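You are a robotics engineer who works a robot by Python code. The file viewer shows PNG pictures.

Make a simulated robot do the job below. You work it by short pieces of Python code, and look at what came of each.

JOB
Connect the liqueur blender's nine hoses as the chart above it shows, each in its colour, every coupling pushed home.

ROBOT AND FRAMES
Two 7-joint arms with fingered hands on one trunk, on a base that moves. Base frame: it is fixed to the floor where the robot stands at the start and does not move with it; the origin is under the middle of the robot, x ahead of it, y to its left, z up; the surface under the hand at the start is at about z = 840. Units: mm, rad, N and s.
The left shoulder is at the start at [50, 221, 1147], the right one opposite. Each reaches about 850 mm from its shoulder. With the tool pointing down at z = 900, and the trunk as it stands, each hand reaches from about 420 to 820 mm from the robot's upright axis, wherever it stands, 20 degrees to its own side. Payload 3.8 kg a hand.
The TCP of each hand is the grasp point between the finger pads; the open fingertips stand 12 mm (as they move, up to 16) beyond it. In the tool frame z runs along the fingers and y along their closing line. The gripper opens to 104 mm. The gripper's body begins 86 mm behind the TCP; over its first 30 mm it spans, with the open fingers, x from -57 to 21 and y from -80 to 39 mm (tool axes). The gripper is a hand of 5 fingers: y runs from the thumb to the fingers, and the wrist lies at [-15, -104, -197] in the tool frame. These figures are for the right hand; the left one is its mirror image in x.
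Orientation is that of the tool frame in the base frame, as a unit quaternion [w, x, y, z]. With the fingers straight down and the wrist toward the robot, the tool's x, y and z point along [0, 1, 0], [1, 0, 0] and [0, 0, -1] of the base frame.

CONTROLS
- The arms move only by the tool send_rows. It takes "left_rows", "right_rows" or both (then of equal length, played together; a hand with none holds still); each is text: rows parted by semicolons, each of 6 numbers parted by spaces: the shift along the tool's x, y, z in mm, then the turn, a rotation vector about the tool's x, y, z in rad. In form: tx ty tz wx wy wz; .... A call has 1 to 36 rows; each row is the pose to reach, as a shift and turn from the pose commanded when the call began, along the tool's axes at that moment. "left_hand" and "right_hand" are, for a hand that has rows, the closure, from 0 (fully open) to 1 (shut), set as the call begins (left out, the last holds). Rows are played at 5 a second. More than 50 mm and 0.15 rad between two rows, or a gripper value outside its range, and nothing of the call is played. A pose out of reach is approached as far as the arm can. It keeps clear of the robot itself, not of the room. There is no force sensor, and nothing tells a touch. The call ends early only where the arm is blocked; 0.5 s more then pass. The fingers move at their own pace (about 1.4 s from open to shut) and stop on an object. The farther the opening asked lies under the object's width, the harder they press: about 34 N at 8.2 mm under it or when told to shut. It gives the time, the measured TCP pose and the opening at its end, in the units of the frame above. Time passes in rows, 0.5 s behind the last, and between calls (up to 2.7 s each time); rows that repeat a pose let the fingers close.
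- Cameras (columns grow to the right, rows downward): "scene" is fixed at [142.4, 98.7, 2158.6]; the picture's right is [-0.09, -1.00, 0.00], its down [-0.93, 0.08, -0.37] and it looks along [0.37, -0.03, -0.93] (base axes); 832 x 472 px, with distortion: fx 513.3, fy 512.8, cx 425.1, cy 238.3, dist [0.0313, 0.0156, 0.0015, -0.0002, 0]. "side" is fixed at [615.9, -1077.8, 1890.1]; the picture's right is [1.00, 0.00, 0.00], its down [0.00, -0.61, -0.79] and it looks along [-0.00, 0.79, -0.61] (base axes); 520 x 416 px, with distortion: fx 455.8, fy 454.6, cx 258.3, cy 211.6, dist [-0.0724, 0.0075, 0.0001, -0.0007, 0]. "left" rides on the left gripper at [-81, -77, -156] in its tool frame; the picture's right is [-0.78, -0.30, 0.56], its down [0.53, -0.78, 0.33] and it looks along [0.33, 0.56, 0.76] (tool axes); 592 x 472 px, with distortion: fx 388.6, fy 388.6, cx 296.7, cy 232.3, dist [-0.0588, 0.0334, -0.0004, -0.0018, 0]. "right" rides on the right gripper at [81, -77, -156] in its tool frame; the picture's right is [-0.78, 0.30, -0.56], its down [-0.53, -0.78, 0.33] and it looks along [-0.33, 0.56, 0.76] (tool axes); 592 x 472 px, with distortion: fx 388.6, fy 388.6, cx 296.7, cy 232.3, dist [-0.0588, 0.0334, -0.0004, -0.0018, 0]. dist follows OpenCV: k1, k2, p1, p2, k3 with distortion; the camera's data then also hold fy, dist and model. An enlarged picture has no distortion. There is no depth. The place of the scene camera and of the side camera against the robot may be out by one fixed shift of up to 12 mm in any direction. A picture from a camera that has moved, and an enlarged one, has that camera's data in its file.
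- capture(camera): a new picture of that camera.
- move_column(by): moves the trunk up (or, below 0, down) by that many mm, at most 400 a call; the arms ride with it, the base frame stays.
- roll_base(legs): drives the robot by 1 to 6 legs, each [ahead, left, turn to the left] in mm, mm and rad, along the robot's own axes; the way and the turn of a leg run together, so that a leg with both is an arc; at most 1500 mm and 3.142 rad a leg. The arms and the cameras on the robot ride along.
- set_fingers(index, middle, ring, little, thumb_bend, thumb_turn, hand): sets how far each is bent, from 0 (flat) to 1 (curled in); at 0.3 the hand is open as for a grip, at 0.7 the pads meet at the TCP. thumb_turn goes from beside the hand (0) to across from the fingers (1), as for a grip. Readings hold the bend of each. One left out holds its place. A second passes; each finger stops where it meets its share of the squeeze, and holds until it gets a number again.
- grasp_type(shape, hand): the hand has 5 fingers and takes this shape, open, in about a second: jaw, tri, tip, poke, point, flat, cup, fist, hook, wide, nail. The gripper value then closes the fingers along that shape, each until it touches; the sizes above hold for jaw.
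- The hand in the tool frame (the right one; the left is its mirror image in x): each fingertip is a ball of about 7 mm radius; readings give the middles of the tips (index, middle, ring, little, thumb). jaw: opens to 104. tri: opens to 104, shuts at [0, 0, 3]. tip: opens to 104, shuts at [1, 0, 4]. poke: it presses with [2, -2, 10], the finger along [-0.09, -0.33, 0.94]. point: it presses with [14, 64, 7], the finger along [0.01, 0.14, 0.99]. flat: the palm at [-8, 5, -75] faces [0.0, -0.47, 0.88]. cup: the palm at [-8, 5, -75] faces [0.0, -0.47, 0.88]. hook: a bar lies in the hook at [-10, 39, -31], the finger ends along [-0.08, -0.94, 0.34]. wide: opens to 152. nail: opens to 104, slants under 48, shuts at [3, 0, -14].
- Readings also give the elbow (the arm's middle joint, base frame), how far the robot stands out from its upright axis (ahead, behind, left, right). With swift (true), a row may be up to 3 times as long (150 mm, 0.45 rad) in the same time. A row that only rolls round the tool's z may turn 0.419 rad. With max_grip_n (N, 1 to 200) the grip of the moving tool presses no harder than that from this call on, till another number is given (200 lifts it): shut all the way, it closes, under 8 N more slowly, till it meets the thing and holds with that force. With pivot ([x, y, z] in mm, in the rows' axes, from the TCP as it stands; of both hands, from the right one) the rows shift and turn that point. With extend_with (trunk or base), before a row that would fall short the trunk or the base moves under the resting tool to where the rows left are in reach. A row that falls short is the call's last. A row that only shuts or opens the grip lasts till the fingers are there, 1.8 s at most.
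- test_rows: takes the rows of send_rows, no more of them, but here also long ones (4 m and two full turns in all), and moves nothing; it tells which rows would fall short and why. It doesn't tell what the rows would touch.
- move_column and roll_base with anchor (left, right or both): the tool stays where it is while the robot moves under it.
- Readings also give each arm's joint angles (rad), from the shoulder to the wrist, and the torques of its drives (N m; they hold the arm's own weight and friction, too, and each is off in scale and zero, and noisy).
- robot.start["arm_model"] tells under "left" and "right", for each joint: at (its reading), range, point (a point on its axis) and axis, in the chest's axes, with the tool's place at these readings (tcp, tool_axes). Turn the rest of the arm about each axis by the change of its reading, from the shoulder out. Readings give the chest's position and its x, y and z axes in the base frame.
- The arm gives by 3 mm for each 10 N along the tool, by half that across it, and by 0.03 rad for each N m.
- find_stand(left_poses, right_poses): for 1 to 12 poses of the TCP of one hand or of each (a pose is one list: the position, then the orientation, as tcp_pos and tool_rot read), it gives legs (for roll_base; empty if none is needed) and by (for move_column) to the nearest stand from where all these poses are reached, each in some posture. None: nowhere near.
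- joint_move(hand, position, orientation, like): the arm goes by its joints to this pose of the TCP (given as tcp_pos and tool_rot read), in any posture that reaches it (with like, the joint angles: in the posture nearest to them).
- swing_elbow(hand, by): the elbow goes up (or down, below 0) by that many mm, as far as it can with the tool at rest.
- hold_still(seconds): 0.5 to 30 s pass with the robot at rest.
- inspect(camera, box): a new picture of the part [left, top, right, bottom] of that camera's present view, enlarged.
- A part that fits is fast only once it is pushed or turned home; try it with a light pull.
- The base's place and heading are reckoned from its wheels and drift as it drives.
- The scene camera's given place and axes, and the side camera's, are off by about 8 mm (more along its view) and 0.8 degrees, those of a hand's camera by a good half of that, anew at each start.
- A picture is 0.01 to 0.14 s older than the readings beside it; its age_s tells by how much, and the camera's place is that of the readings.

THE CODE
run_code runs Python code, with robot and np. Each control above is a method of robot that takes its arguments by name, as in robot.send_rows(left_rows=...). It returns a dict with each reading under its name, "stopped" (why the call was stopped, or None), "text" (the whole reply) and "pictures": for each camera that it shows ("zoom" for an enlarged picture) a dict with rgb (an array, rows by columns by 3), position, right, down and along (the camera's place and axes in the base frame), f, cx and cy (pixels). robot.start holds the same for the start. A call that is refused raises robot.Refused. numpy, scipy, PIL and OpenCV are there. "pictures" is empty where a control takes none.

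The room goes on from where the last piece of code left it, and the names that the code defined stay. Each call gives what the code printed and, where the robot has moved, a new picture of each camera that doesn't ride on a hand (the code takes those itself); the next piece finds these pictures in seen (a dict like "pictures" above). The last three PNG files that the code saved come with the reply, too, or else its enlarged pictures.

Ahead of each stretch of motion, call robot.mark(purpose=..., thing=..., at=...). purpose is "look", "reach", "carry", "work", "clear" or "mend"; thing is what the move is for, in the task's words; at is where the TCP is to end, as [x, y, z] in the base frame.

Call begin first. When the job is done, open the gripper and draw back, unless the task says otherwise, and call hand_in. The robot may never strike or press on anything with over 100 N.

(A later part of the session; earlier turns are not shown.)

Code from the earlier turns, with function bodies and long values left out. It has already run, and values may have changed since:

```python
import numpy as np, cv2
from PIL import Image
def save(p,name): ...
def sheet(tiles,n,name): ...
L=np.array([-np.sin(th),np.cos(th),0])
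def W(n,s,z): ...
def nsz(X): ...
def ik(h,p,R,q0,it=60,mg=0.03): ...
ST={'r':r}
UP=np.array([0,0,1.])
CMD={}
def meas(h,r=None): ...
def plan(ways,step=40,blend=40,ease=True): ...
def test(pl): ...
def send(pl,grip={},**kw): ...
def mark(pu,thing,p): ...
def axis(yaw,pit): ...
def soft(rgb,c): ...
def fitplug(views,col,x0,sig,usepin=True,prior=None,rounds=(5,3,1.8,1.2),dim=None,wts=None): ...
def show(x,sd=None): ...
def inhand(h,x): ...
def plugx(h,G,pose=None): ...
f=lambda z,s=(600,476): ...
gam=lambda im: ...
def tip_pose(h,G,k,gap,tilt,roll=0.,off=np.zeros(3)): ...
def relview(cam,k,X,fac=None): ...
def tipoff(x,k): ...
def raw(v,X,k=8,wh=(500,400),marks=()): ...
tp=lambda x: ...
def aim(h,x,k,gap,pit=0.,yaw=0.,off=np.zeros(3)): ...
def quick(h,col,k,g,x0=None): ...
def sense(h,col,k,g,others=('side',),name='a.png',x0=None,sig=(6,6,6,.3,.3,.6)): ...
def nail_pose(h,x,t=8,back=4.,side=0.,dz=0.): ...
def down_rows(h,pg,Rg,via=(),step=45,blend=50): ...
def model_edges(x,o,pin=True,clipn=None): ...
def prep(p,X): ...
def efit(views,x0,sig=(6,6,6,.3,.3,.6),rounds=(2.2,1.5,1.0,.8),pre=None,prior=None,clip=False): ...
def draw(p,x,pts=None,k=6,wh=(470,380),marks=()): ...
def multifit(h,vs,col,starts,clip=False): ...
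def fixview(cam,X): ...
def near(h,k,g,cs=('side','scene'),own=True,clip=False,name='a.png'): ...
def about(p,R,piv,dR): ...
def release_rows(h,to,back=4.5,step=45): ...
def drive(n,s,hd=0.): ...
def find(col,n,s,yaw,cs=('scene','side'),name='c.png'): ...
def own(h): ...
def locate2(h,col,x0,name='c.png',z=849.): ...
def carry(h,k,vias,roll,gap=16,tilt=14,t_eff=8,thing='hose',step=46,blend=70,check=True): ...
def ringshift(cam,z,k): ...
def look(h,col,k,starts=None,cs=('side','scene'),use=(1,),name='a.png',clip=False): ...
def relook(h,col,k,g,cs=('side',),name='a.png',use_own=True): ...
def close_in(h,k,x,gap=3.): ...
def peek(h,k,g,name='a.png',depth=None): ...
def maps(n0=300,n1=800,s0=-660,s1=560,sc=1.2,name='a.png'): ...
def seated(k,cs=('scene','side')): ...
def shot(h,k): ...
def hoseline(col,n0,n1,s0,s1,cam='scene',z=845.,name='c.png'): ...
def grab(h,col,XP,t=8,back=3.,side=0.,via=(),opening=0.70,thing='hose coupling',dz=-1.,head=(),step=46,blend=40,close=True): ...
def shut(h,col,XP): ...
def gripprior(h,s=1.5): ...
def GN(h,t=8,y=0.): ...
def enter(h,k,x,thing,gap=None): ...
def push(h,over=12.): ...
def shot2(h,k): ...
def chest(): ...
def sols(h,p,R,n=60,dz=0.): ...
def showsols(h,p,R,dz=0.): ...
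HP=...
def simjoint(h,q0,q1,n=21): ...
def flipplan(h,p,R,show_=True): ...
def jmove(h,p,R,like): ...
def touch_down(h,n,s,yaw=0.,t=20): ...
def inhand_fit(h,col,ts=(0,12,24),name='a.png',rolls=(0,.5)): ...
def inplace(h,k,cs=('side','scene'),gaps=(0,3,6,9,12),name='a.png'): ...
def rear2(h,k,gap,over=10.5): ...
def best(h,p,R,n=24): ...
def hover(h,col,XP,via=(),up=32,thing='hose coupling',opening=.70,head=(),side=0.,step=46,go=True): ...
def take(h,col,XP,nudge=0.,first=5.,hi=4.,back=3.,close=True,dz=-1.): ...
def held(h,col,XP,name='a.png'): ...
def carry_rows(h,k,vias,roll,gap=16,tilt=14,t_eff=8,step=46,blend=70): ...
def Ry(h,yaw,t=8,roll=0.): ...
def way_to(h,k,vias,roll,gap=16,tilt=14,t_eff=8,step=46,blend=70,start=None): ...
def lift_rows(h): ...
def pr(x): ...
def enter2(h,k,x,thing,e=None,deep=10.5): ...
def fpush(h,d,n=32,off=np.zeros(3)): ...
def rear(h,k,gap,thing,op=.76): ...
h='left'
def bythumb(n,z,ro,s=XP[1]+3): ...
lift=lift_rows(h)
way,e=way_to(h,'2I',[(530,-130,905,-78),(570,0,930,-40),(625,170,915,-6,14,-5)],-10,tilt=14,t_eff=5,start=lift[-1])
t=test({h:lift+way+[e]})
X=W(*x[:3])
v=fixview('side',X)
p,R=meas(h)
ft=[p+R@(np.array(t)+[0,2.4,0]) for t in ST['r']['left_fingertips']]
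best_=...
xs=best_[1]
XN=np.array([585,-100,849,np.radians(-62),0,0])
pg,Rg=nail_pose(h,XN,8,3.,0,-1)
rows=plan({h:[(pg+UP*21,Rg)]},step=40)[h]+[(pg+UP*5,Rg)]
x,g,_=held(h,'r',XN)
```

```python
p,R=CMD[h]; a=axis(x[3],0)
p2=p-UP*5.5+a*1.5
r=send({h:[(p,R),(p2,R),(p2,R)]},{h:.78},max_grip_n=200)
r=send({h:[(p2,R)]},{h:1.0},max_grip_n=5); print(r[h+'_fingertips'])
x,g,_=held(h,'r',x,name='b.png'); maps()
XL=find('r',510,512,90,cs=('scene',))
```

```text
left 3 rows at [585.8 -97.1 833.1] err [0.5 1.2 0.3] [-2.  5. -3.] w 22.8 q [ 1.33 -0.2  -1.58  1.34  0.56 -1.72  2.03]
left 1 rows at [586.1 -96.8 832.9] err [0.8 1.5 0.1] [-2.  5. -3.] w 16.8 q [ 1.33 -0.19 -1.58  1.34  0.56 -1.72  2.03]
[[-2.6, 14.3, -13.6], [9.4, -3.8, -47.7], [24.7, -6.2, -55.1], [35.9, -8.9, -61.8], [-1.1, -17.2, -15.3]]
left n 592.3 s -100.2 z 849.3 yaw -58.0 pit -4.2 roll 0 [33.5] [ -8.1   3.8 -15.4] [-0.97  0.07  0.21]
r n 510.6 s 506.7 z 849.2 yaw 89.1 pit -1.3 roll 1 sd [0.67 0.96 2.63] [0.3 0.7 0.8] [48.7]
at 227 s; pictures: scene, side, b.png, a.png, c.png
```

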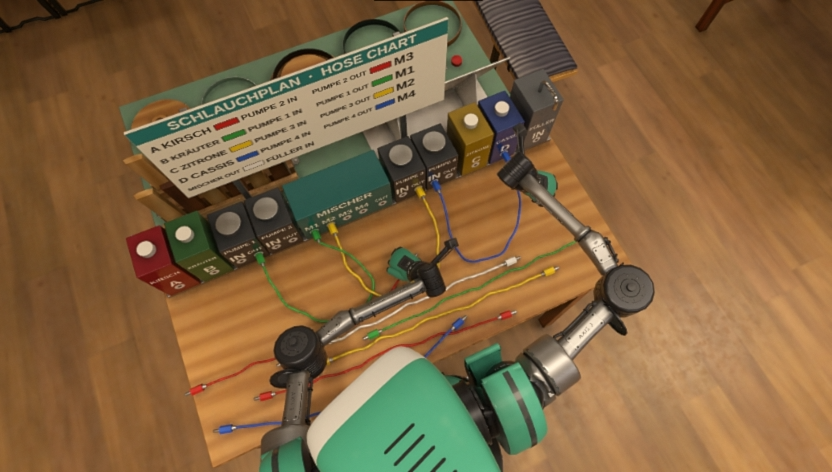

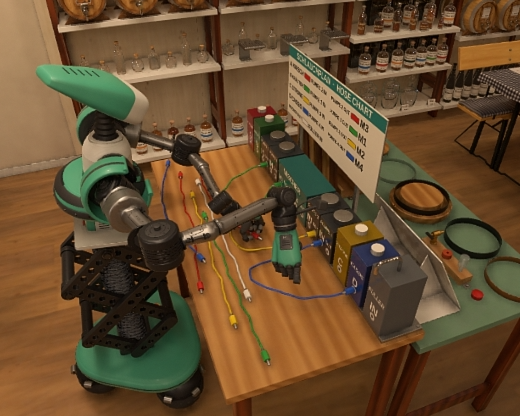

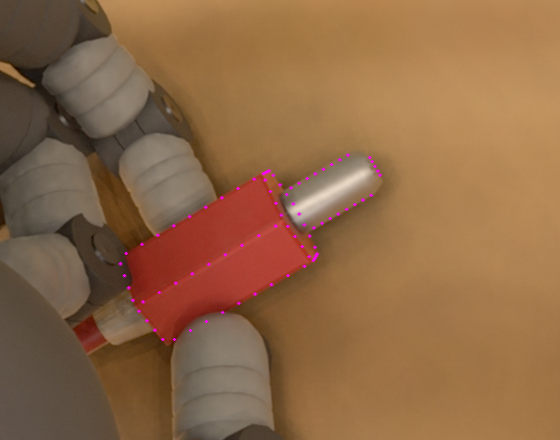

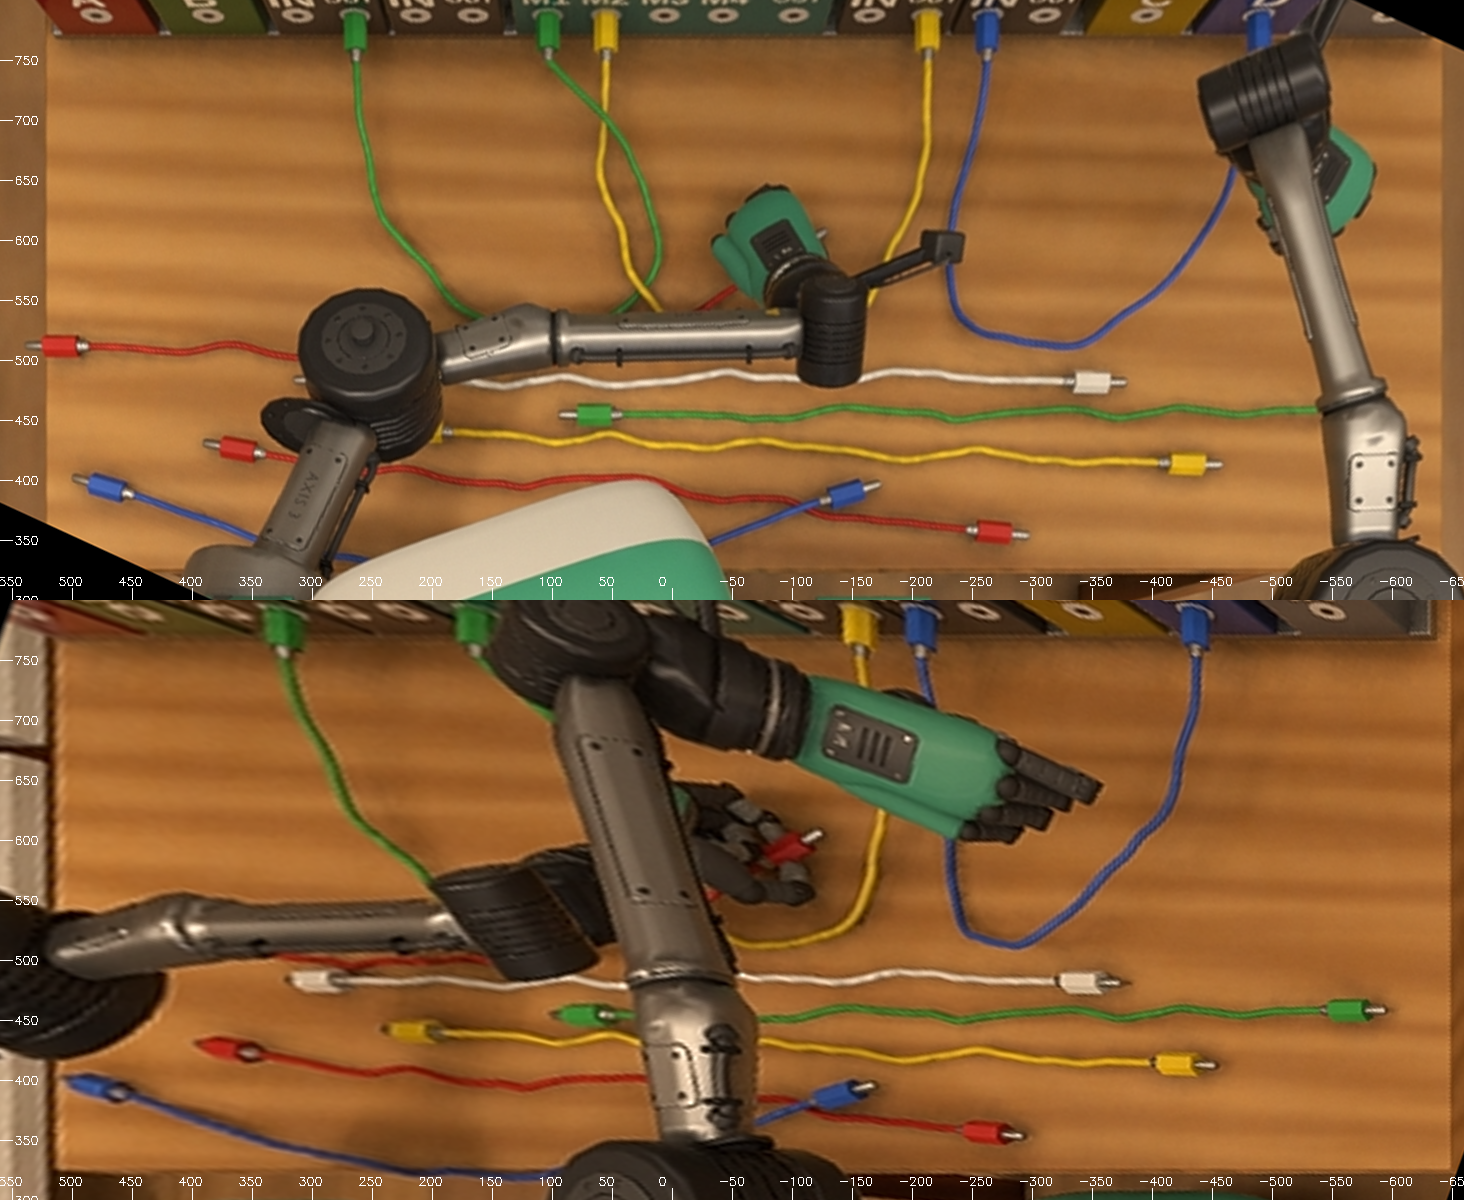

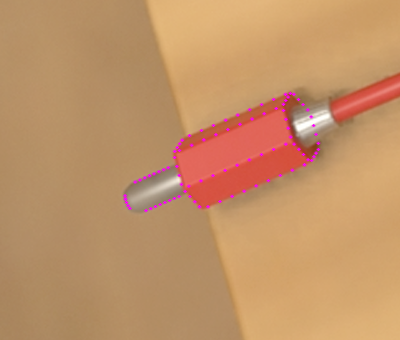

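```python
lift=lift_rows(h)
vias=[(600,-128,900,-58),(635,-135,1010,-45),(660,-10,1040,-25),(660,130,1010,-8,12,-4),(665,200,920,0,17,-8)]
way,e=way_to(h,'2I',vias,-10,tilt=14,t_eff=6,start=lift[-1],blend=60)
t=test({h:lift+way+[e]}); print(len(way),t[:300])
i=int(np.argmin([abs(nsz(p)[1]-60) for p,R in way])); print(i)
if t.startswith('every'):
    mark('carry','red hose to PUMPE 2 IN',way[-1][0])
    r=send({h:lift}); print(r[h+'_fingertips']); x,g=inhand_fit(h,'r',name='b.png')
    if 6<r[h+'_width']<17.5 and g['c'][2]<-11.5:
        r=send({h:way[:i+1]}); REST=way[i+1:]; maps()
```

```text
15 left hand would fall short: row 7 (row 7: joint 2 at its end (1 is at the shoulder); short by 40.0 mm and 0.105 rad; another posture of the arm reaches the last pose; with extend_with the robot looks for a place from which the rows are in reach)
left fingertips at the last pose, as now bent (base fr
7
at 227 s; pictures: scene, side
```

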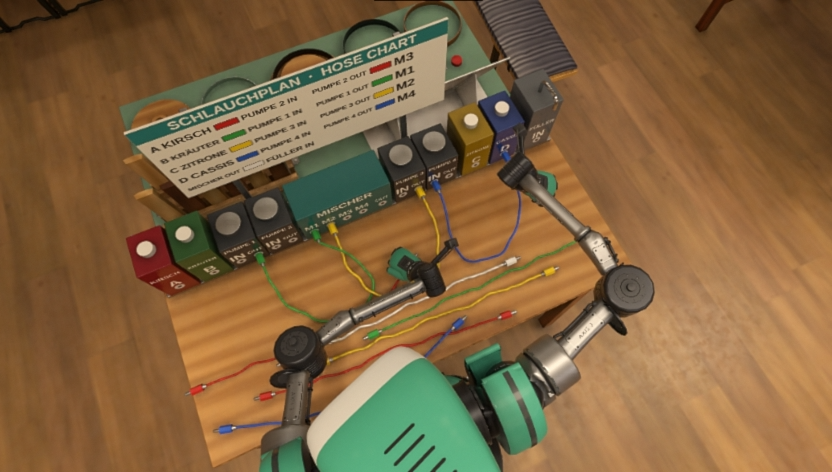

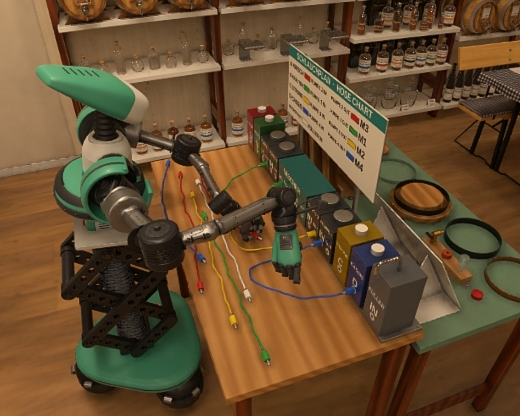

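```python
vias=[(598,-128,900,-66,12),(630,-140,1000,-72,22),(660,-30,1035,-52,20),(660,120,1010,-18,16,-4),(665,200,920,0,17,-8)]
way,e=way_to(h,'2I',vias,-10,tilt=14,t_eff=6,start=lift[-1],blend=60)
t=test({h:lift+way+[e]}); print(len(way),t[:300])
i=int(np.argmin([abs(nsz(p)[1]-60) for p,R in way])); print(i)
if t.startswith('every'):
    mark('carry','red hose to PUMPE 2 IN',way[-1][0])
    r=send({h:lift}); print(r[h+'_fingertips']); x,g=inhand_fit(h,'r',name='b.png')
    if 6<r[h+'_width']<17.5 and g['c'][2]<-11.5:
        r=send({h:way[:i+1]}); REST=way[i+1:]; maps()
```

```text
16 every row is in reach
left fingertips at the last pose, as now bent (base frame): [[633.0, 473.0, 890.0], [620.0, 443.0, 915.0], [605.0, 433.0, 915.0], [595.0, 426.0, 917.0], [644.0, 444.0, 886.0]]
8
left 3 rows at [587.2 -96.6 852.6] err [ 2.   1.7 -0.2] [-3.  3. -0.] w 13.0 q [ 1.35 -0.19 -1.54  1.36  0.57 -1.76  2.02]
[[-3.0, 12.2, -14.3], [7.8, -4.3, -54.0], [24.7, -5.9, -60.6], [36.0, -6.4, -66.6], [-3.1, -15.4, -15.8]]
22.0 n 589.3 s -96.9 z 863.2 yaw -51.4 pit -11.3 roll 15 [ -2.8   1.6 -10.3] [-0.93  0.18  0.33]
at 228 s; pictures: scene, side, b.png
```

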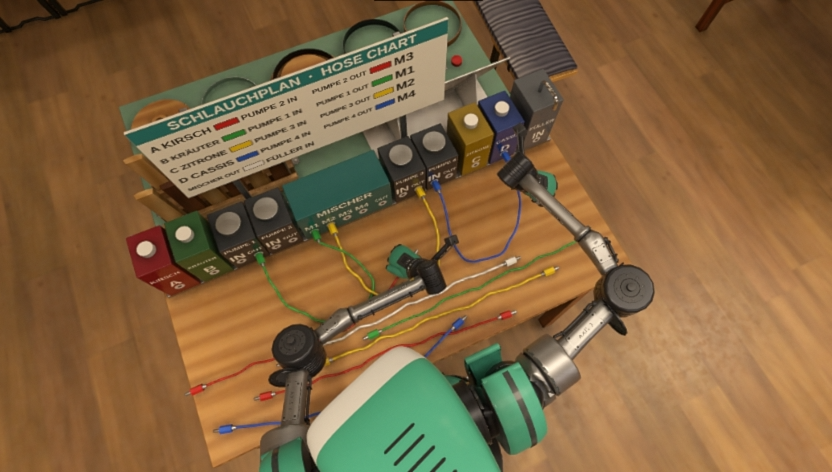

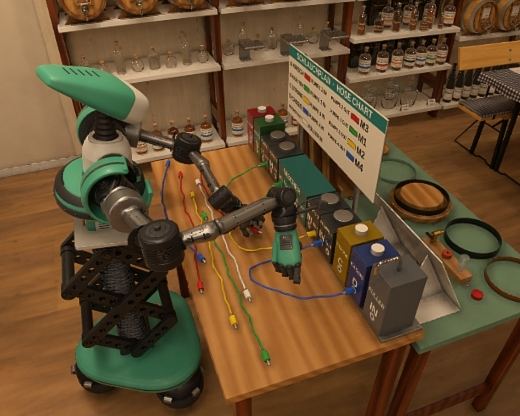

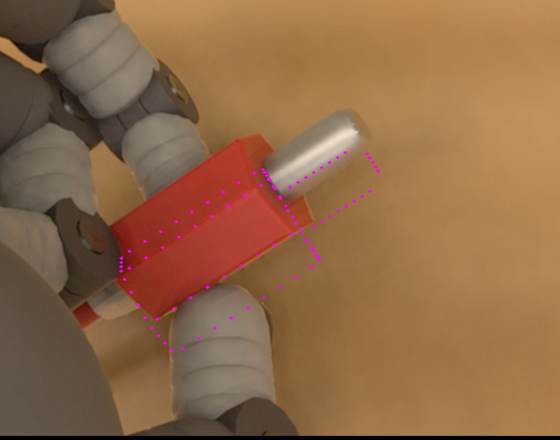

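```python
def hfit(h,col,cs=('side',),name='a.png',dzs=(-5,-2.5,0,3),ts=(-5,8,20),useall=True):
    z=own(h); p,R=meas(h); X=p+R@np.array([0,0,-14.]); vs=[z]+[v for v in [fixview(c,X) for c in cs] if v is not None]; pre=[prep(v,X) for v in vs]; out=[]
    for dz in dzs:
        for t in ts:
            G=GN(h,t); G['c']=G['c']+[0,0,dz]; x0=plugx(h,G)
            try: x1=fitplug([z],col,x0,(4,4,1,.25,.1,.4),rounds=(8,5,3,1.8),usepin=False)[0]
            except Exception: x1=x0
            for ro in(0,.5):
                x2=x1.copy(); x2[5]+=ro
                x2,sd,s_,_=efit([z],x2,sig=(3,3,1.5,.2,.1,.3),pre=pre[:1],rounds=(2.2,1.5,1)); out.append((s_[0],x2))
    out.sort(key=lambda o:-o[0]); o2=[]
    for s0_,x2 in out[:6]:
        x3,sd,s_,_=efit(vs if useall else vs[:1],x2,sig=(3,3,3,.2,.1,.3),pre=pre if useall else pre[:1]); o2.append((sum(s_),x3,s_))
    o2.sort(key=lambda o:-o[0])
    for o in o2[:3]: g=inhand(h,o[1]); print(np.round(o[2],1),show(o[1]),g['c'].round(1),g['a'].round(2))
    x=o2[0][1]; sheet([draw(v,x,k=7,wh=(520,420)) for v in vs],len(vs),name); return x,inhand(h,x)
x,g=hfit(h,'r')
```

```text
[36.2 34.3] n 593.3 s -97.6 z 869.0 yaw -59.9 pit 5.3 roll 56 [ -6.    4.8 -15.7] [-1.    0.04  0.05]
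[37.1 32.8] n 593.3 s -97.5 z 868.8 yaw -60.0 pit 5.6 roll -4 [ -5.9   4.9 -15.5] [-1.    0.03  0.04]
[36.8 32.1] n 593.3 s -97.6 z 869.0 yaw -59.9 pit 5.2 roll 56 [ -6.    4.8 -15.8] [-1.    0.04  0.05]
at 228 s; pictures: a.png
```

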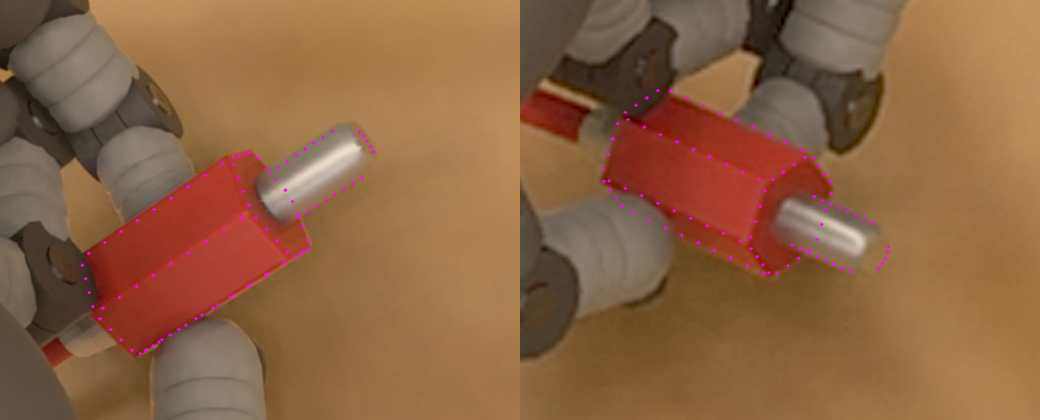

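```python
r=send({h:way[:i+1]}); REST=way[i+1:]; maps(); x,g=hfit(h,'r',name='b.png',dzs=(-8,-5,-2.5,0))
```

```text
left 9 rows at [ 661.9   59.6 1021.6] err [1.9 2.4 1.1] [ 1. -0. -4.] w 5.7 q [ 1.92  0.17 -1.65  1.61  1.12 -1.86  2.44]
[16.9 21. ] n 658.7 s 70.7 z 1037.6 yaw 15.8 pit -2.6 roll 16 [  3.6   8.2 -17.6] [-0.61  0.74  0.27]
[19.9 14.5] n 659.5 s 65.0 z 1046.7 yaw 3.9 pit 14.6 roll 55 [ -2.7   4.2 -25.4] [-0.81  0.58  0.01]
[15.2 19.2] n 659.2 s 64.8 z 1047.3 yaw 3.3 pit 12.5 roll 76 [ -2.7   3.9 -25.9] [-0.81  0.58  0.05]
at 231 s; pictures: scene, side, a.png, b.png
```

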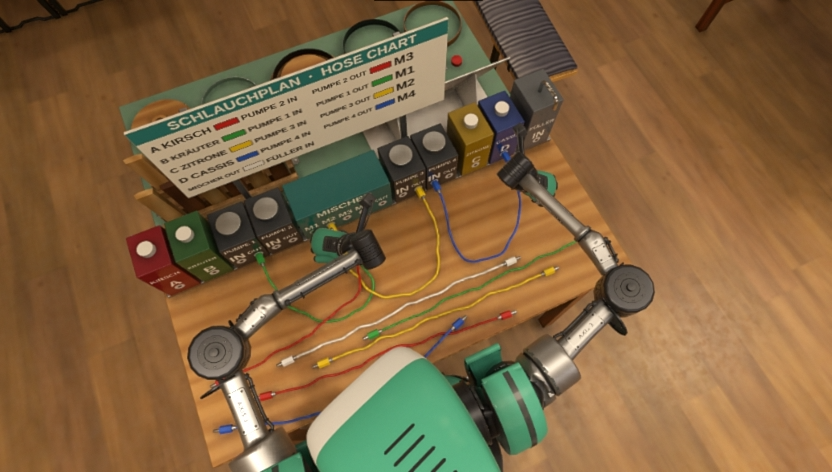

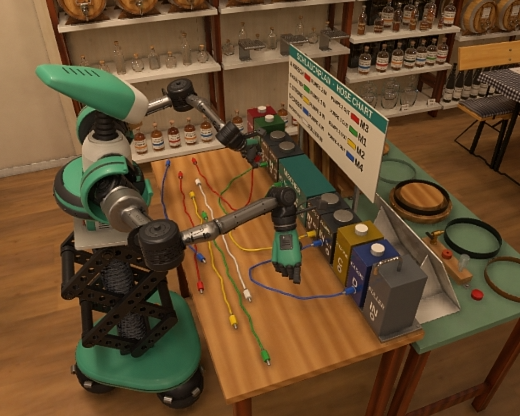

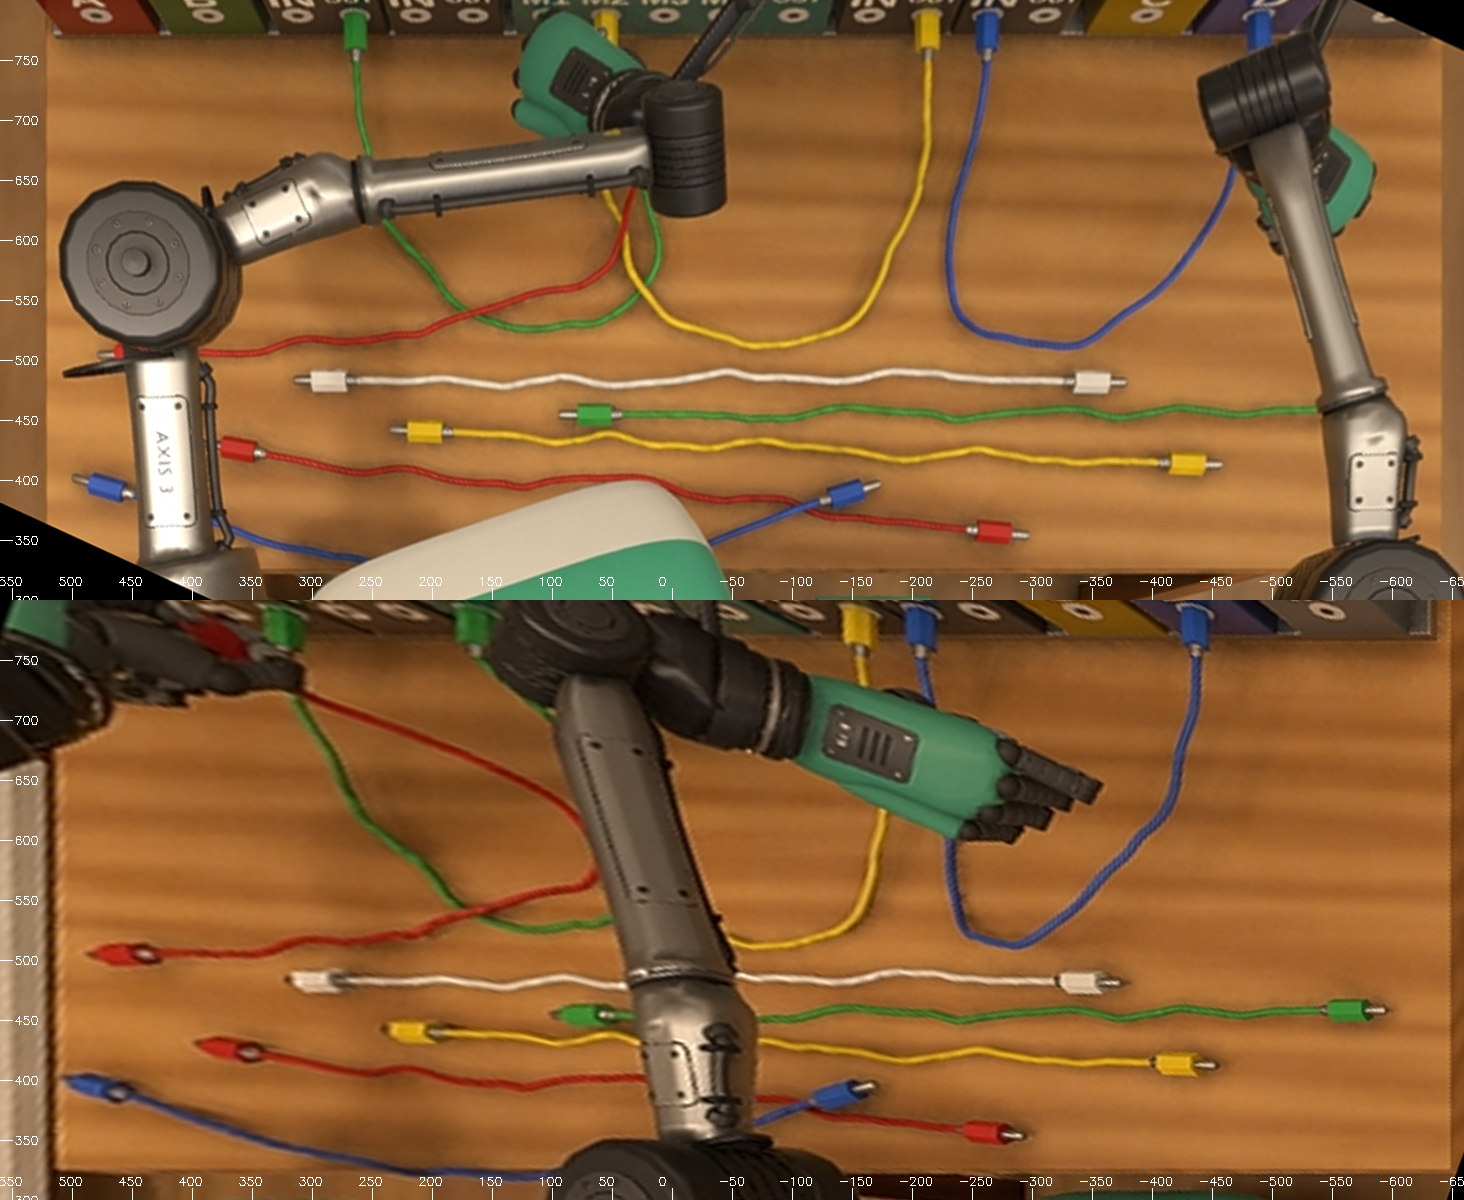

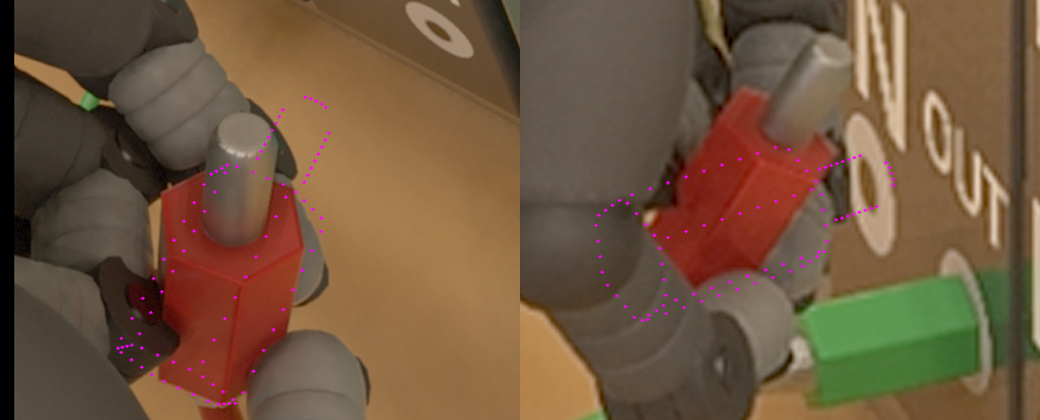

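```python
z=own(h); p,R=meas(h); X=p+R@np.array([0,0,-24.]); vs=[z,fixview('side',X)]; pre=[prep(v,X) for v in vs]; out=[]
for yw in(0,25,50):
    for pt in(35,50,65):
        x0=np.array([*nsz(X),np.radians(yw),np.radians(pt),0])
        try: x1=fitplug([z],'r',x0,(5,5,3,.4,.3,.4),rounds=(10,6,3,1.8))[0]
        except Exception: continue
        x3,sd,s_,_=efit(vs,x1,sig=(4,4,4,.3,.2,.4),pre=pre); out.append((sum(s_),x3,s_))
out.sort(key=lambda o:-o[0])
for o in out[:3]: g=inhand(h,o[1]); print(np.round(o[2],1),show(o[1]),g['c'].round(1),g['a'].round(2))
x=out[0][1]; g=inhand(h,x); sheet([draw(v,x,k=7,wh=(520,420)) for v in vs],2,'a.png'); print(ST['r']['left_fingertips'], nsz(R[:,0]),nsz(R[:,2]))
```

```text
[36.1 17.4] n 658.3 s 64.5 z 1046.2 yaw -22.5 pit 60.4 roll 39 [ -1.8   3.1 -25.1] [-0.72  0.12 -0.68]
[34.6 18. ] n 658.3 s 64.2 z 1046.8 yaw -23.0 pit 60.7 roll -21 [ -2.2   2.8 -25.6] [-0.72  0.11 -0.69]
[33.5 17.8] n 658.4 s 64.5 z 1046.3 yaw -22.8 pit 60.6 roll 99 [ -2.    3.1 -25.1] [-0.72  0.11 -0.68]
[[-3.9, 9.4, -13.7], [8.1, -3.0, -56.5], [25.7, -5.1, -64.1], [36.3, -6.9, -69.4], [-2.6, -10.8, -15.4]] [-0.8    0.521 -0.298] [ 0.27  -0.131 -0.954]
at 231 s; pictures: a.png
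```

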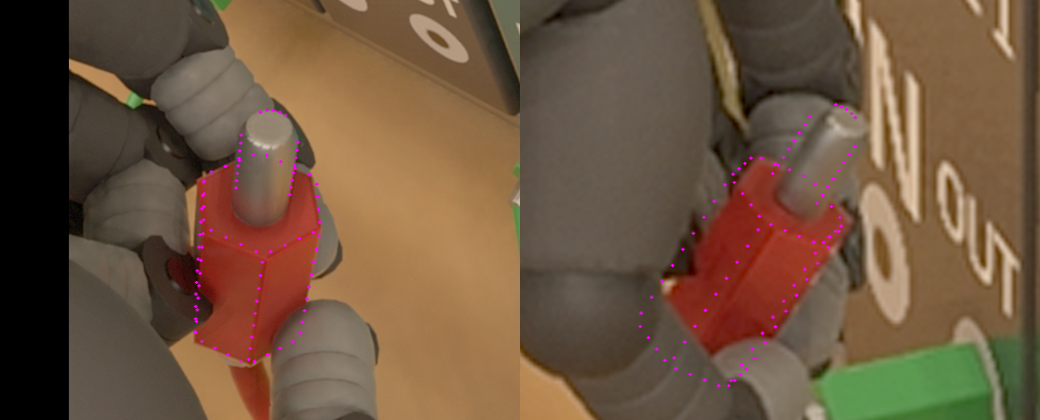

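```python
Rd=Ry(h,-18,2); pd=W(648,145,851.5)-Rd@np.array([-3,0,-14.6])
rows=plan({h:[(pd+UP*60-L*12,Rd),(pd+UP*10,Rd)]},step=42)[h]+[(pd,Rd)]
print(test({h:rows})[:50])
mark('mend','red hose coupling, grip anew',pd)
r=send({h:rows})
r=send({h:[(pd,Rd)]*3},{h:.68},max_grip_n=200)
maps(); save(own(h),'b.png')
```

```text
every row is in reach
left fingertips at the last 
left 7 rows at [647.3 146.8 835.6] err [ 1.6  1.  -1.2] [-2.  2.  4.] w 4.9 q [ 1.7   0.23 -1.89  1.48  1.2  -1.76  2.55]
left 3 rows at [647.2 146.7 835.7] err [ 1.6  0.9 -1.1] [-5.  1.  2.] w 35.7 q [ 1.7   0.23 -1.89  1.48  1.2  -1.76  2.55]
at 235 s; pictures: scene, side, a.png, b.png
```

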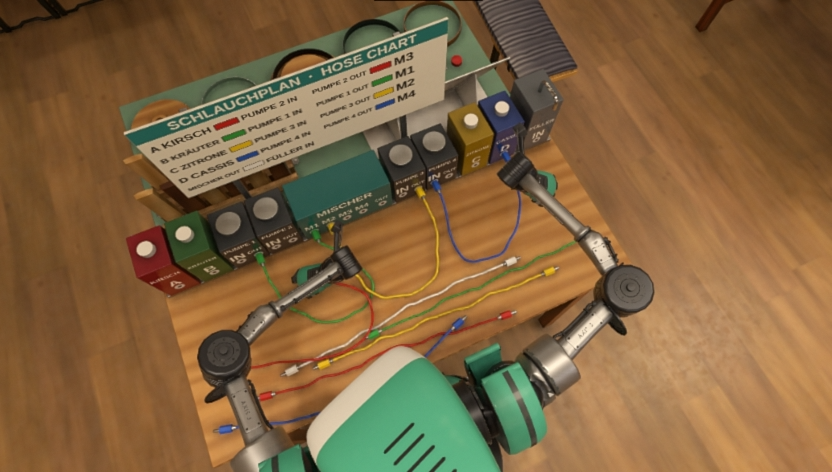

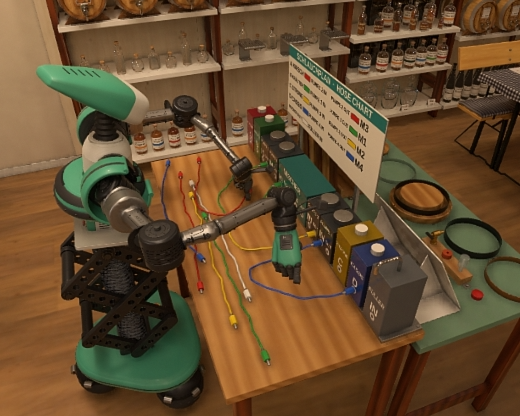

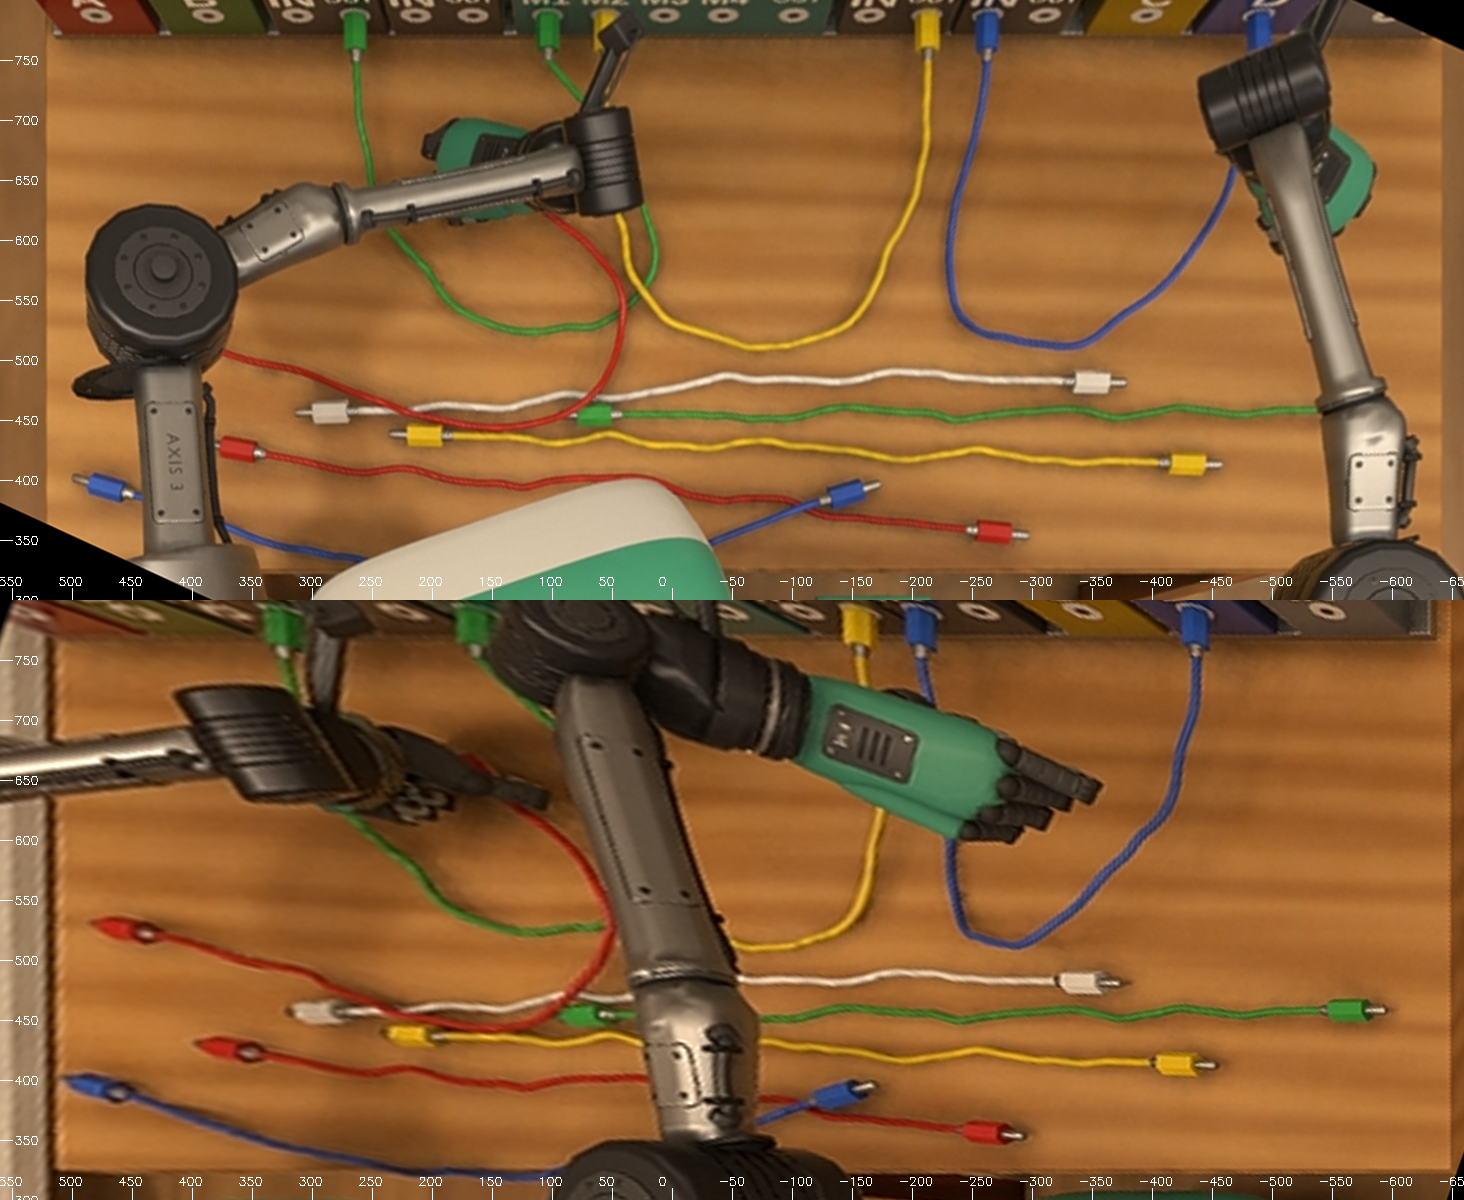

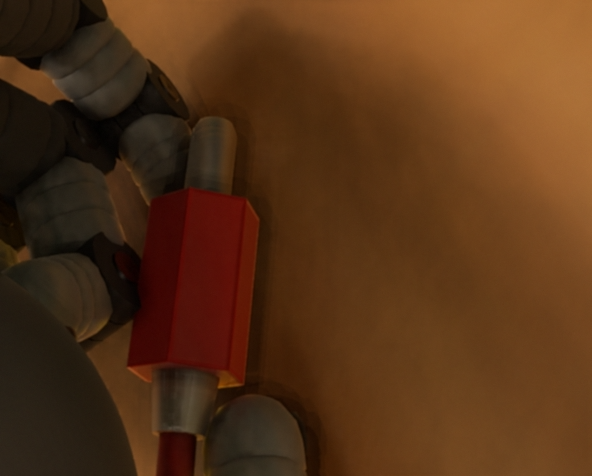

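```python
z=own(h); p,R=meas(h); X=p+R@np.array([0,0,-16.]); vs=[z,fixview('side',X)]; pre=[prep(v,X) for v in vs]; out=[]
for yw in(25,40,55):
    for pt in(0,15,30):
        x0=np.array([*nsz(X),np.radians(yw),np.radians(pt),0])
        try: x1=fitplug([z],'r',x0,(5,5,3,.4,.3,.4),rounds=(10,6,3,1.8))[0]
        except Exception: continue
        x3,sd,s_,_=efit(vs,x1,sig=(4,4,4,.3,.2,.4),pre=pre); out.append((sum(s_),x3,s_))
out.sort(key=lambda o:-o[0])
for o in out[:3]: g=inhand(h,o[1]); print(np.round(o[2],1),show(o[1]),g['c'].round(1),g['a'].round(2))
x=out[0][1]; sheet([draw(v,x,k=6,wh=(520,420)) for v in vs],2,'a.png'); print(ST['r']['left_fingertips'])
for yw in (30,45,55):
    for t in (8,16):
        pg,Rg=nail_pose(h,[650,150,849,np.radians(yw)],t); print(yw,t,best(h,pg,Rg,30),'wrist',nsz(pg+Rg@[15,-104,-197]).round(),'cam',nsz(pg+Rg@[-81,-77,-156]).round(),test({h:[(pg+UP*30,Rg),(pg,Rg)]})[:130].replace('\n',' '))
```

```text
[50.   7.7] n 651.3 s 148.6 z 856.9 yaw 48.3 pit -3.7 roll -9 [ -4.1   3.  -21.1] [-0.4   0.91  0.07]
[49.3  8.3] n 651.3 s 148.8 z 856.7 yaw 48.2 pit -3.5 roll -9 [ -4.    3.1 -20.9] [-0.4   0.91  0.07]
[48.5  8.3] n 651.3 s 148.7 z 856.9 yaw 48.2 pit -3.6 roll -9 [ -4.1   3.  -21. ] [-0.4   0.91  0.07]
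[[-2.3, 24.0, -14.0], [8.4, -4.3, -47.2], [25.4, -7.1, -55.4], [36.0, -9.2, -61.9], [-2.8, -25.6, -14.9]]
30 8  0.06/  nan wrist [ 661.   38. 1027.] cam [ 735.  111. 1000.] every row is in reach left fingertips at the last pose, as now bent (base frame): [[536.0, 382.0, 847.0], [548.0, 353.0, 879.0], [
30 16  0.12/  nan wrist [ 640.   25. 1020.] cam [ 717.  101. 1007.] left hand would fall short: row 1, 2 (row 1: joint 3, 7 at its end (1 is at the shoulder); short by 6.0 mm and 0.192 rad; another 
45 8   nan/  nan wrist [ 690.   44. 1027.] cam [ 742.  135. 1000.] left hand would fall short: row 1, 2 (row 1: joint 3, 7 at its end (1 is at the shoulder); short by 5.0 mm and 0.209 rad; another 
45 16  0.21/  nan wrist [ 673.   27. 1020.] cam [ 727.  120. 1007.] left hand would fall short: row 1, 2 (row 1: joint 3, 7 at its end (1 is at the shoulder); short by 9.0 mm and 0.384 rad; another 
55 8  0.12/ 0.08 wrist [ 708.   53. 1027.] cam [ 744.  151. 1000.] left hand would fall short: row 1, 2 (row 1: joint 3, 7 at its end (1 is at the shoulder); short by 7.0 mm and 0.332 rad; another 
55 16  0.03/ 0.14 wrist [ 694.   33. 1020.] cam [ 731.  133. 1007.] left hand would fall short: row 1, 2 (row 1: joint 3, 7 at its end (1 is at the shoulder); short by 10.0 mm and 0.506 rad; another
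at 235 s; pictures: scene, side, a.png
```

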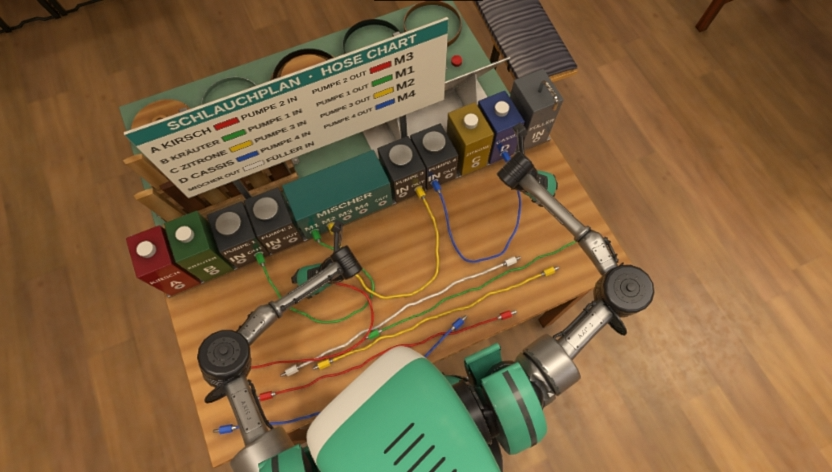

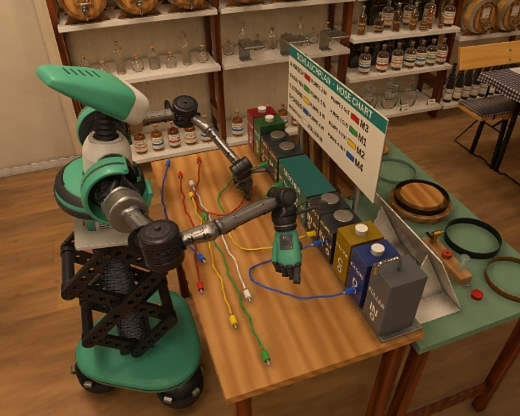

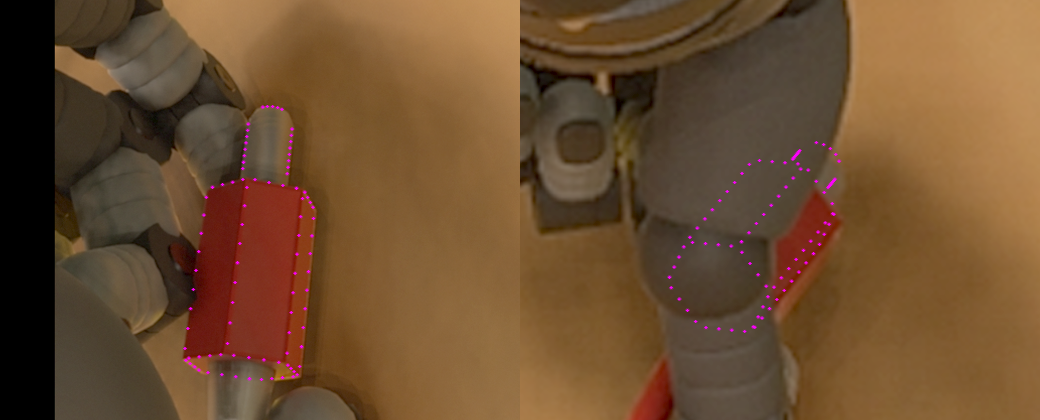

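```python
print(HP)
pc,Rc=chest(); qn=np.array(ST['r']['left_joint angles'])
def ikw(h,p,R,q0): pc,Rc=chest(); return ik(h,Rc.T@(p-pc),Rc.T@R,q0,80)
def flipsim(h,q0,p,R,n=50):
    c=[s for s in sols(h,p,R,n) if s[1][5]>0 and s[1][2]<0 and s[1][0]>0.5 and s[0]>.12]; res=[]
    for s in c:
        o,dev=simjoint(h,q0,s[1]); res.append((dev,s,o))
    res.sort(key=lambda r:r[0]-100*r[1][0])
    for dev,s,o in res[:1]: print('   dev %.0f'%dev,'mg %.2f'%s[0],s[1].round(2),'max n %.0f at'%o[...,0].max(),o.reshape(-1,3)[o[...,0].argmax()].round(),'min z %.0f'%o[...,2].min(),'s range',o[...,1].min().round(),o[...,1].max().round())
    return res[0] if res else None
for a in [(600,150,930,-18),(540,170,960,0),(520,260,960,20)]:
    q0,e_=ikw(h,W(*a[:3]),Ry(h,a[3]),qn); print(a,q0.round(2),round(e_,3))
    for b in [(600,170,940,55),(540,220,960,55),(520,300,960,70)]:
        print('  ',b); flipsim(h,q0,W(*b[:3]),Ry(h,b[3]))
```

```text
[[   0.    0.    0.]
 [   2.   25.  -14.]
 [   2.  -50.  -17.]
 [   7.   55.  -40.]
 [  15.   30.  -80.]
 [ -50.   25.  -45.]
 [ -50.   20.  -85.]
 [  81.  -77. -156.]
 [  95.  -90. -185.]
 [ -15. -104. -197.]]
(600, 150, 930, -18) [ 1.85  0.36 -1.79  1.84  1.28 -1.92  2.73] 0.0
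   (600, 170, 940, 55)
   (540, 220, 960, 55)
   dev 260 mg 0.26 [ 2.33  0.27 -2.31  1.68 -0.82  1.7   0.42] max n 736 at [ 736.   12. 1024.] min z 929 s range -127.0 253.0
   (520, 300, 960, 70)
   dev 218 mg 0.16 [ 2.39  0.53 -2.41  1.8  -0.83  1.7   0.54] max n 745 at [ 745.   45. 1022.] min z 929 s range -72.0 333.0
(540, 170, 960, 0) [ 2.58  0.04 -2.35  1.95  2.09 -1.41  2.96] 0.0
   (600, 170, 940, 55)
   dev 283 mg 0.22 [ 2.15  0.06 -2.29  1.28 -0.82  1.78  0.32] max n 713 at [ 713.  174. 1136.] min z 926 s range -145.0 225.0
   (540, 220, 960, 55)
   dev 264 mg 0.23 [ 2.25  0.34 -2.2   1.68 -0.9   1.77  0.48] max n 687 at [ 687.   14. 1018.] min z 948 s range -121.0 253.0
   (520, 300, 960, 70)
   dev 219 mg 0.15 [ 2.4   0.53 -2.42  1.8  -0.82  1.69  0.53] max n 701 at [ 701.   20. 1037.] min z 951 s range -62.0 333.0
(520, 260, 960, 20) [ 2.67  0.18 -2.54  2.    2.22 -1.43  2.97] 0.077
   (600, 170, 940, 55)
   dev 240 mg 0.21 [ 2.13  0.07 -2.26  1.27 -0.84  1.8   0.33] max n 748 at [ 748.   54. 1033.] min z 927 s range -102.0 310.0
   (540, 220, 960, 55)
   (520, 300, 960, 70)
at 235 s; pictures: none, as the robot has not moved
```

```python
XL=np.array([528,447,849,np.radians(75),0,0])
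for a in [(610,150,930,-15),(570,160,950,-10)]:
    q0,e_=ikw(h,W(*a[:3]),Ry(h,a[3]),qn); print(a,q0.round(2),round(e_,3))
    for b in [(528,445,950,75),(528,445,920,75)]:
        print('  ',b); flipsim(h,q0,W(*b[:3]),Ry(h,b[3]),80)
```

```text
(610, 150, 930, -15) [ 1.85  0.34 -1.78  1.77  1.29 -1.93  2.74] 0.0
   (528, 445, 950, 75)
   (528, 445, 920, 75)
   dev 195 mg 0.17 [ 2.26  0.95 -2.38  1.74 -1.2   1.84  0.39] max n 793 at [ 793.   73. 1054.] min z 900 s range 16.0 488.0
(570, 160, 950, -10) [ 1.92  0.37 -1.79  1.9   1.43 -1.98  2.91] 0.0
   (528, 445, 950, 75)
   (528, 445, 920, 75)
   dev 215 mg 0.15 [ 2.23  0.96 -2.35  1.74 -1.21  1.86  0.4 ] max n 768 at [ 768.   73. 1059.] min z 903 s range 11.0 488.0
at 235 s; pictures: none, as the robot has not moved
```

```python
T={}
for b in [(528,445,940,75),(520,440,915,75)]:
    T[b]=[s for s in sols(h,W(*b[:3]),Ry(h,b[3]),160) if s[1][5]>0 and s[1][2]<0 and s[1][0]>0.5 and s[0]>.1]; print(b,len(T[b]))
for a in [(600,130,920,-25),(560,120,930,-25),(560,80,930,-35),(530,120,930,-20),(580,60,930,-30)]:
    q0,e_=ikw(h,W(*a[:3]),Ry(h,a[3]),qn); print(a,q0.round(2),round(e_,3))
    for b in T:
        res=sorted([(*simjoint(h,q0,s[1])[::-1],s) for s in T[b]],key=lambda r:r[0]-100*r[2][0])
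        for dev,o,s in res[:1]: print('   ',b,'dev %.0f'%dev,'mg %.2f'%s[0],s[1].round(2),'max n at',o.reshape(-1,3)[o[...,0].argmax()].round(),'min z %.0f'%o[...,2].min())
```

```text
(528, 445, 940, 75) 1
(520, 440, 915, 75) 5
(600, 130, 920, -25) [ 1.85  0.33 -1.81  1.84  1.23 -1.86  2.66] 0.0
    (528, 445, 940, 75) dev 187 mg 0.13 [ 2.31  0.95 -2.39  1.75 -1.17  1.88  0.39] max n at [ 768.   43. 1053.] min z 917
    (520, 440, 915, 75) dev 180 mg 0.17 [ 2.25  0.97 -2.37  1.78 -1.21  1.83  0.42] max n at [ 765.   44. 1045.] min z 895
(560, 120, 930, -25) [ 1.85  0.31 -1.77  1.95  1.28 -1.93  2.77] 0.0
    (528, 445, 940, 75) dev 198 mg 0.13 [ 2.31  0.95 -2.39  1.75 -1.17  1.88  0.39] max n at [ 738.   24. 1051.] min z 917
    (520, 440, 915, 75) dev 191 mg 0.17 [ 2.25  0.97 -2.37  1.78 -1.21  1.83  0.42] max n at [ 735.   25. 1044.] min z 896
(560, 80, 930, -35) [ 1.86  0.23 -1.77  1.92  1.23 -1.88  2.65] 0.0
    (528, 445, 940, 75) dev 183 mg 0.13 [ 2.31  0.95 -2.39  1.75 -1.17  1.88  0.39] max n at [ 727.  -12. 1058.] min z 918
    (520, 440, 915, 75) dev 176 mg 0.17 [ 2.25  0.97 -2.37  1.78 -1.21  1.83  0.42] max n at [ 724.  -11. 1050.] min z 896
(530, 120, 930, -20) [ 1.86  0.29 -1.77  2.    1.37 -1.98  2.94] 0.001
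    (528, 445, 940, 75) dev 212 mg 0.13 [ 2.31  0.95 -2.39  1.75 -1.17  1.88  0.39] max n at [ 722.   19. 1038.] min z 917
    (520, 440, 915, 75) dev 205 mg 0.17 [ 2.25  0.97 -2.37  1.78 -1.21  1.83  0.42] max n at [ 718.   20. 1031.] min z 896
(580, 60, 930, -30) [ 1.84  0.13 -1.76  1.75  1.25 -1.9   2.66] 0.0
    (528, 445, 940, 75) dev 186 mg 0.13 [ 2.31  0.95 -2.39  1.75 -1.17  1.88  0.39] max n at [ 757.  -15. 1063.] min z 919
    (520, 440, 915, 75) dev 179 mg 0.17 [ 2.25  0.97 -2.37  1.78 -1.21  1.83  0.42] max n at [ 754.  -13. 1055.] min z 897
at 235 s; pictures: none, as the robot has not moved
```

```python
p,R=CMD[h]; pe=W(580,120,925)
rows=[(p,R),(p+UP*8,R),(p+UP*25,R)]; sv=CMD[h]; CMD[h]=rows[-1]; rows+=plan({h:[(pe,Ry(h,-25))]},step=40)[h]; CMD[h]=sv
print(test({h:rows})[:50]); mark('clear','red hose coupling',pe)
r=send({h:rows},{h:.62})
XL=find('r',528,445,78,name='b.png'); XR=find('r',651,150,55,cs=('scene',))
```

```text
every row is in reach
left fingertips at the last 
left 7 rows at [582.9 122.7 924. ] err [ 2.9  2.7 -1. ] [-3. -6.  6.] w 40.7 q [ 1.95  0.28 -1.89  1.89  1.33 -1.8   2.74]
r n 531.1 s 444.1 z 851.8 yaw 94.0 pit 0.0 roll -3 sd [0.23 0.33 0.72] [0.5 1.1 2. ] [12.3  6.6]
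r n 650.0 s 150.7 z 849.5 yaw 58.9 pit -0.2 roll 5 sd [1.02 0.33 2.84] [0.8 1.6 2.2] [7.6]
at 237 s; pictures: scene, side, b.png, c.png
```

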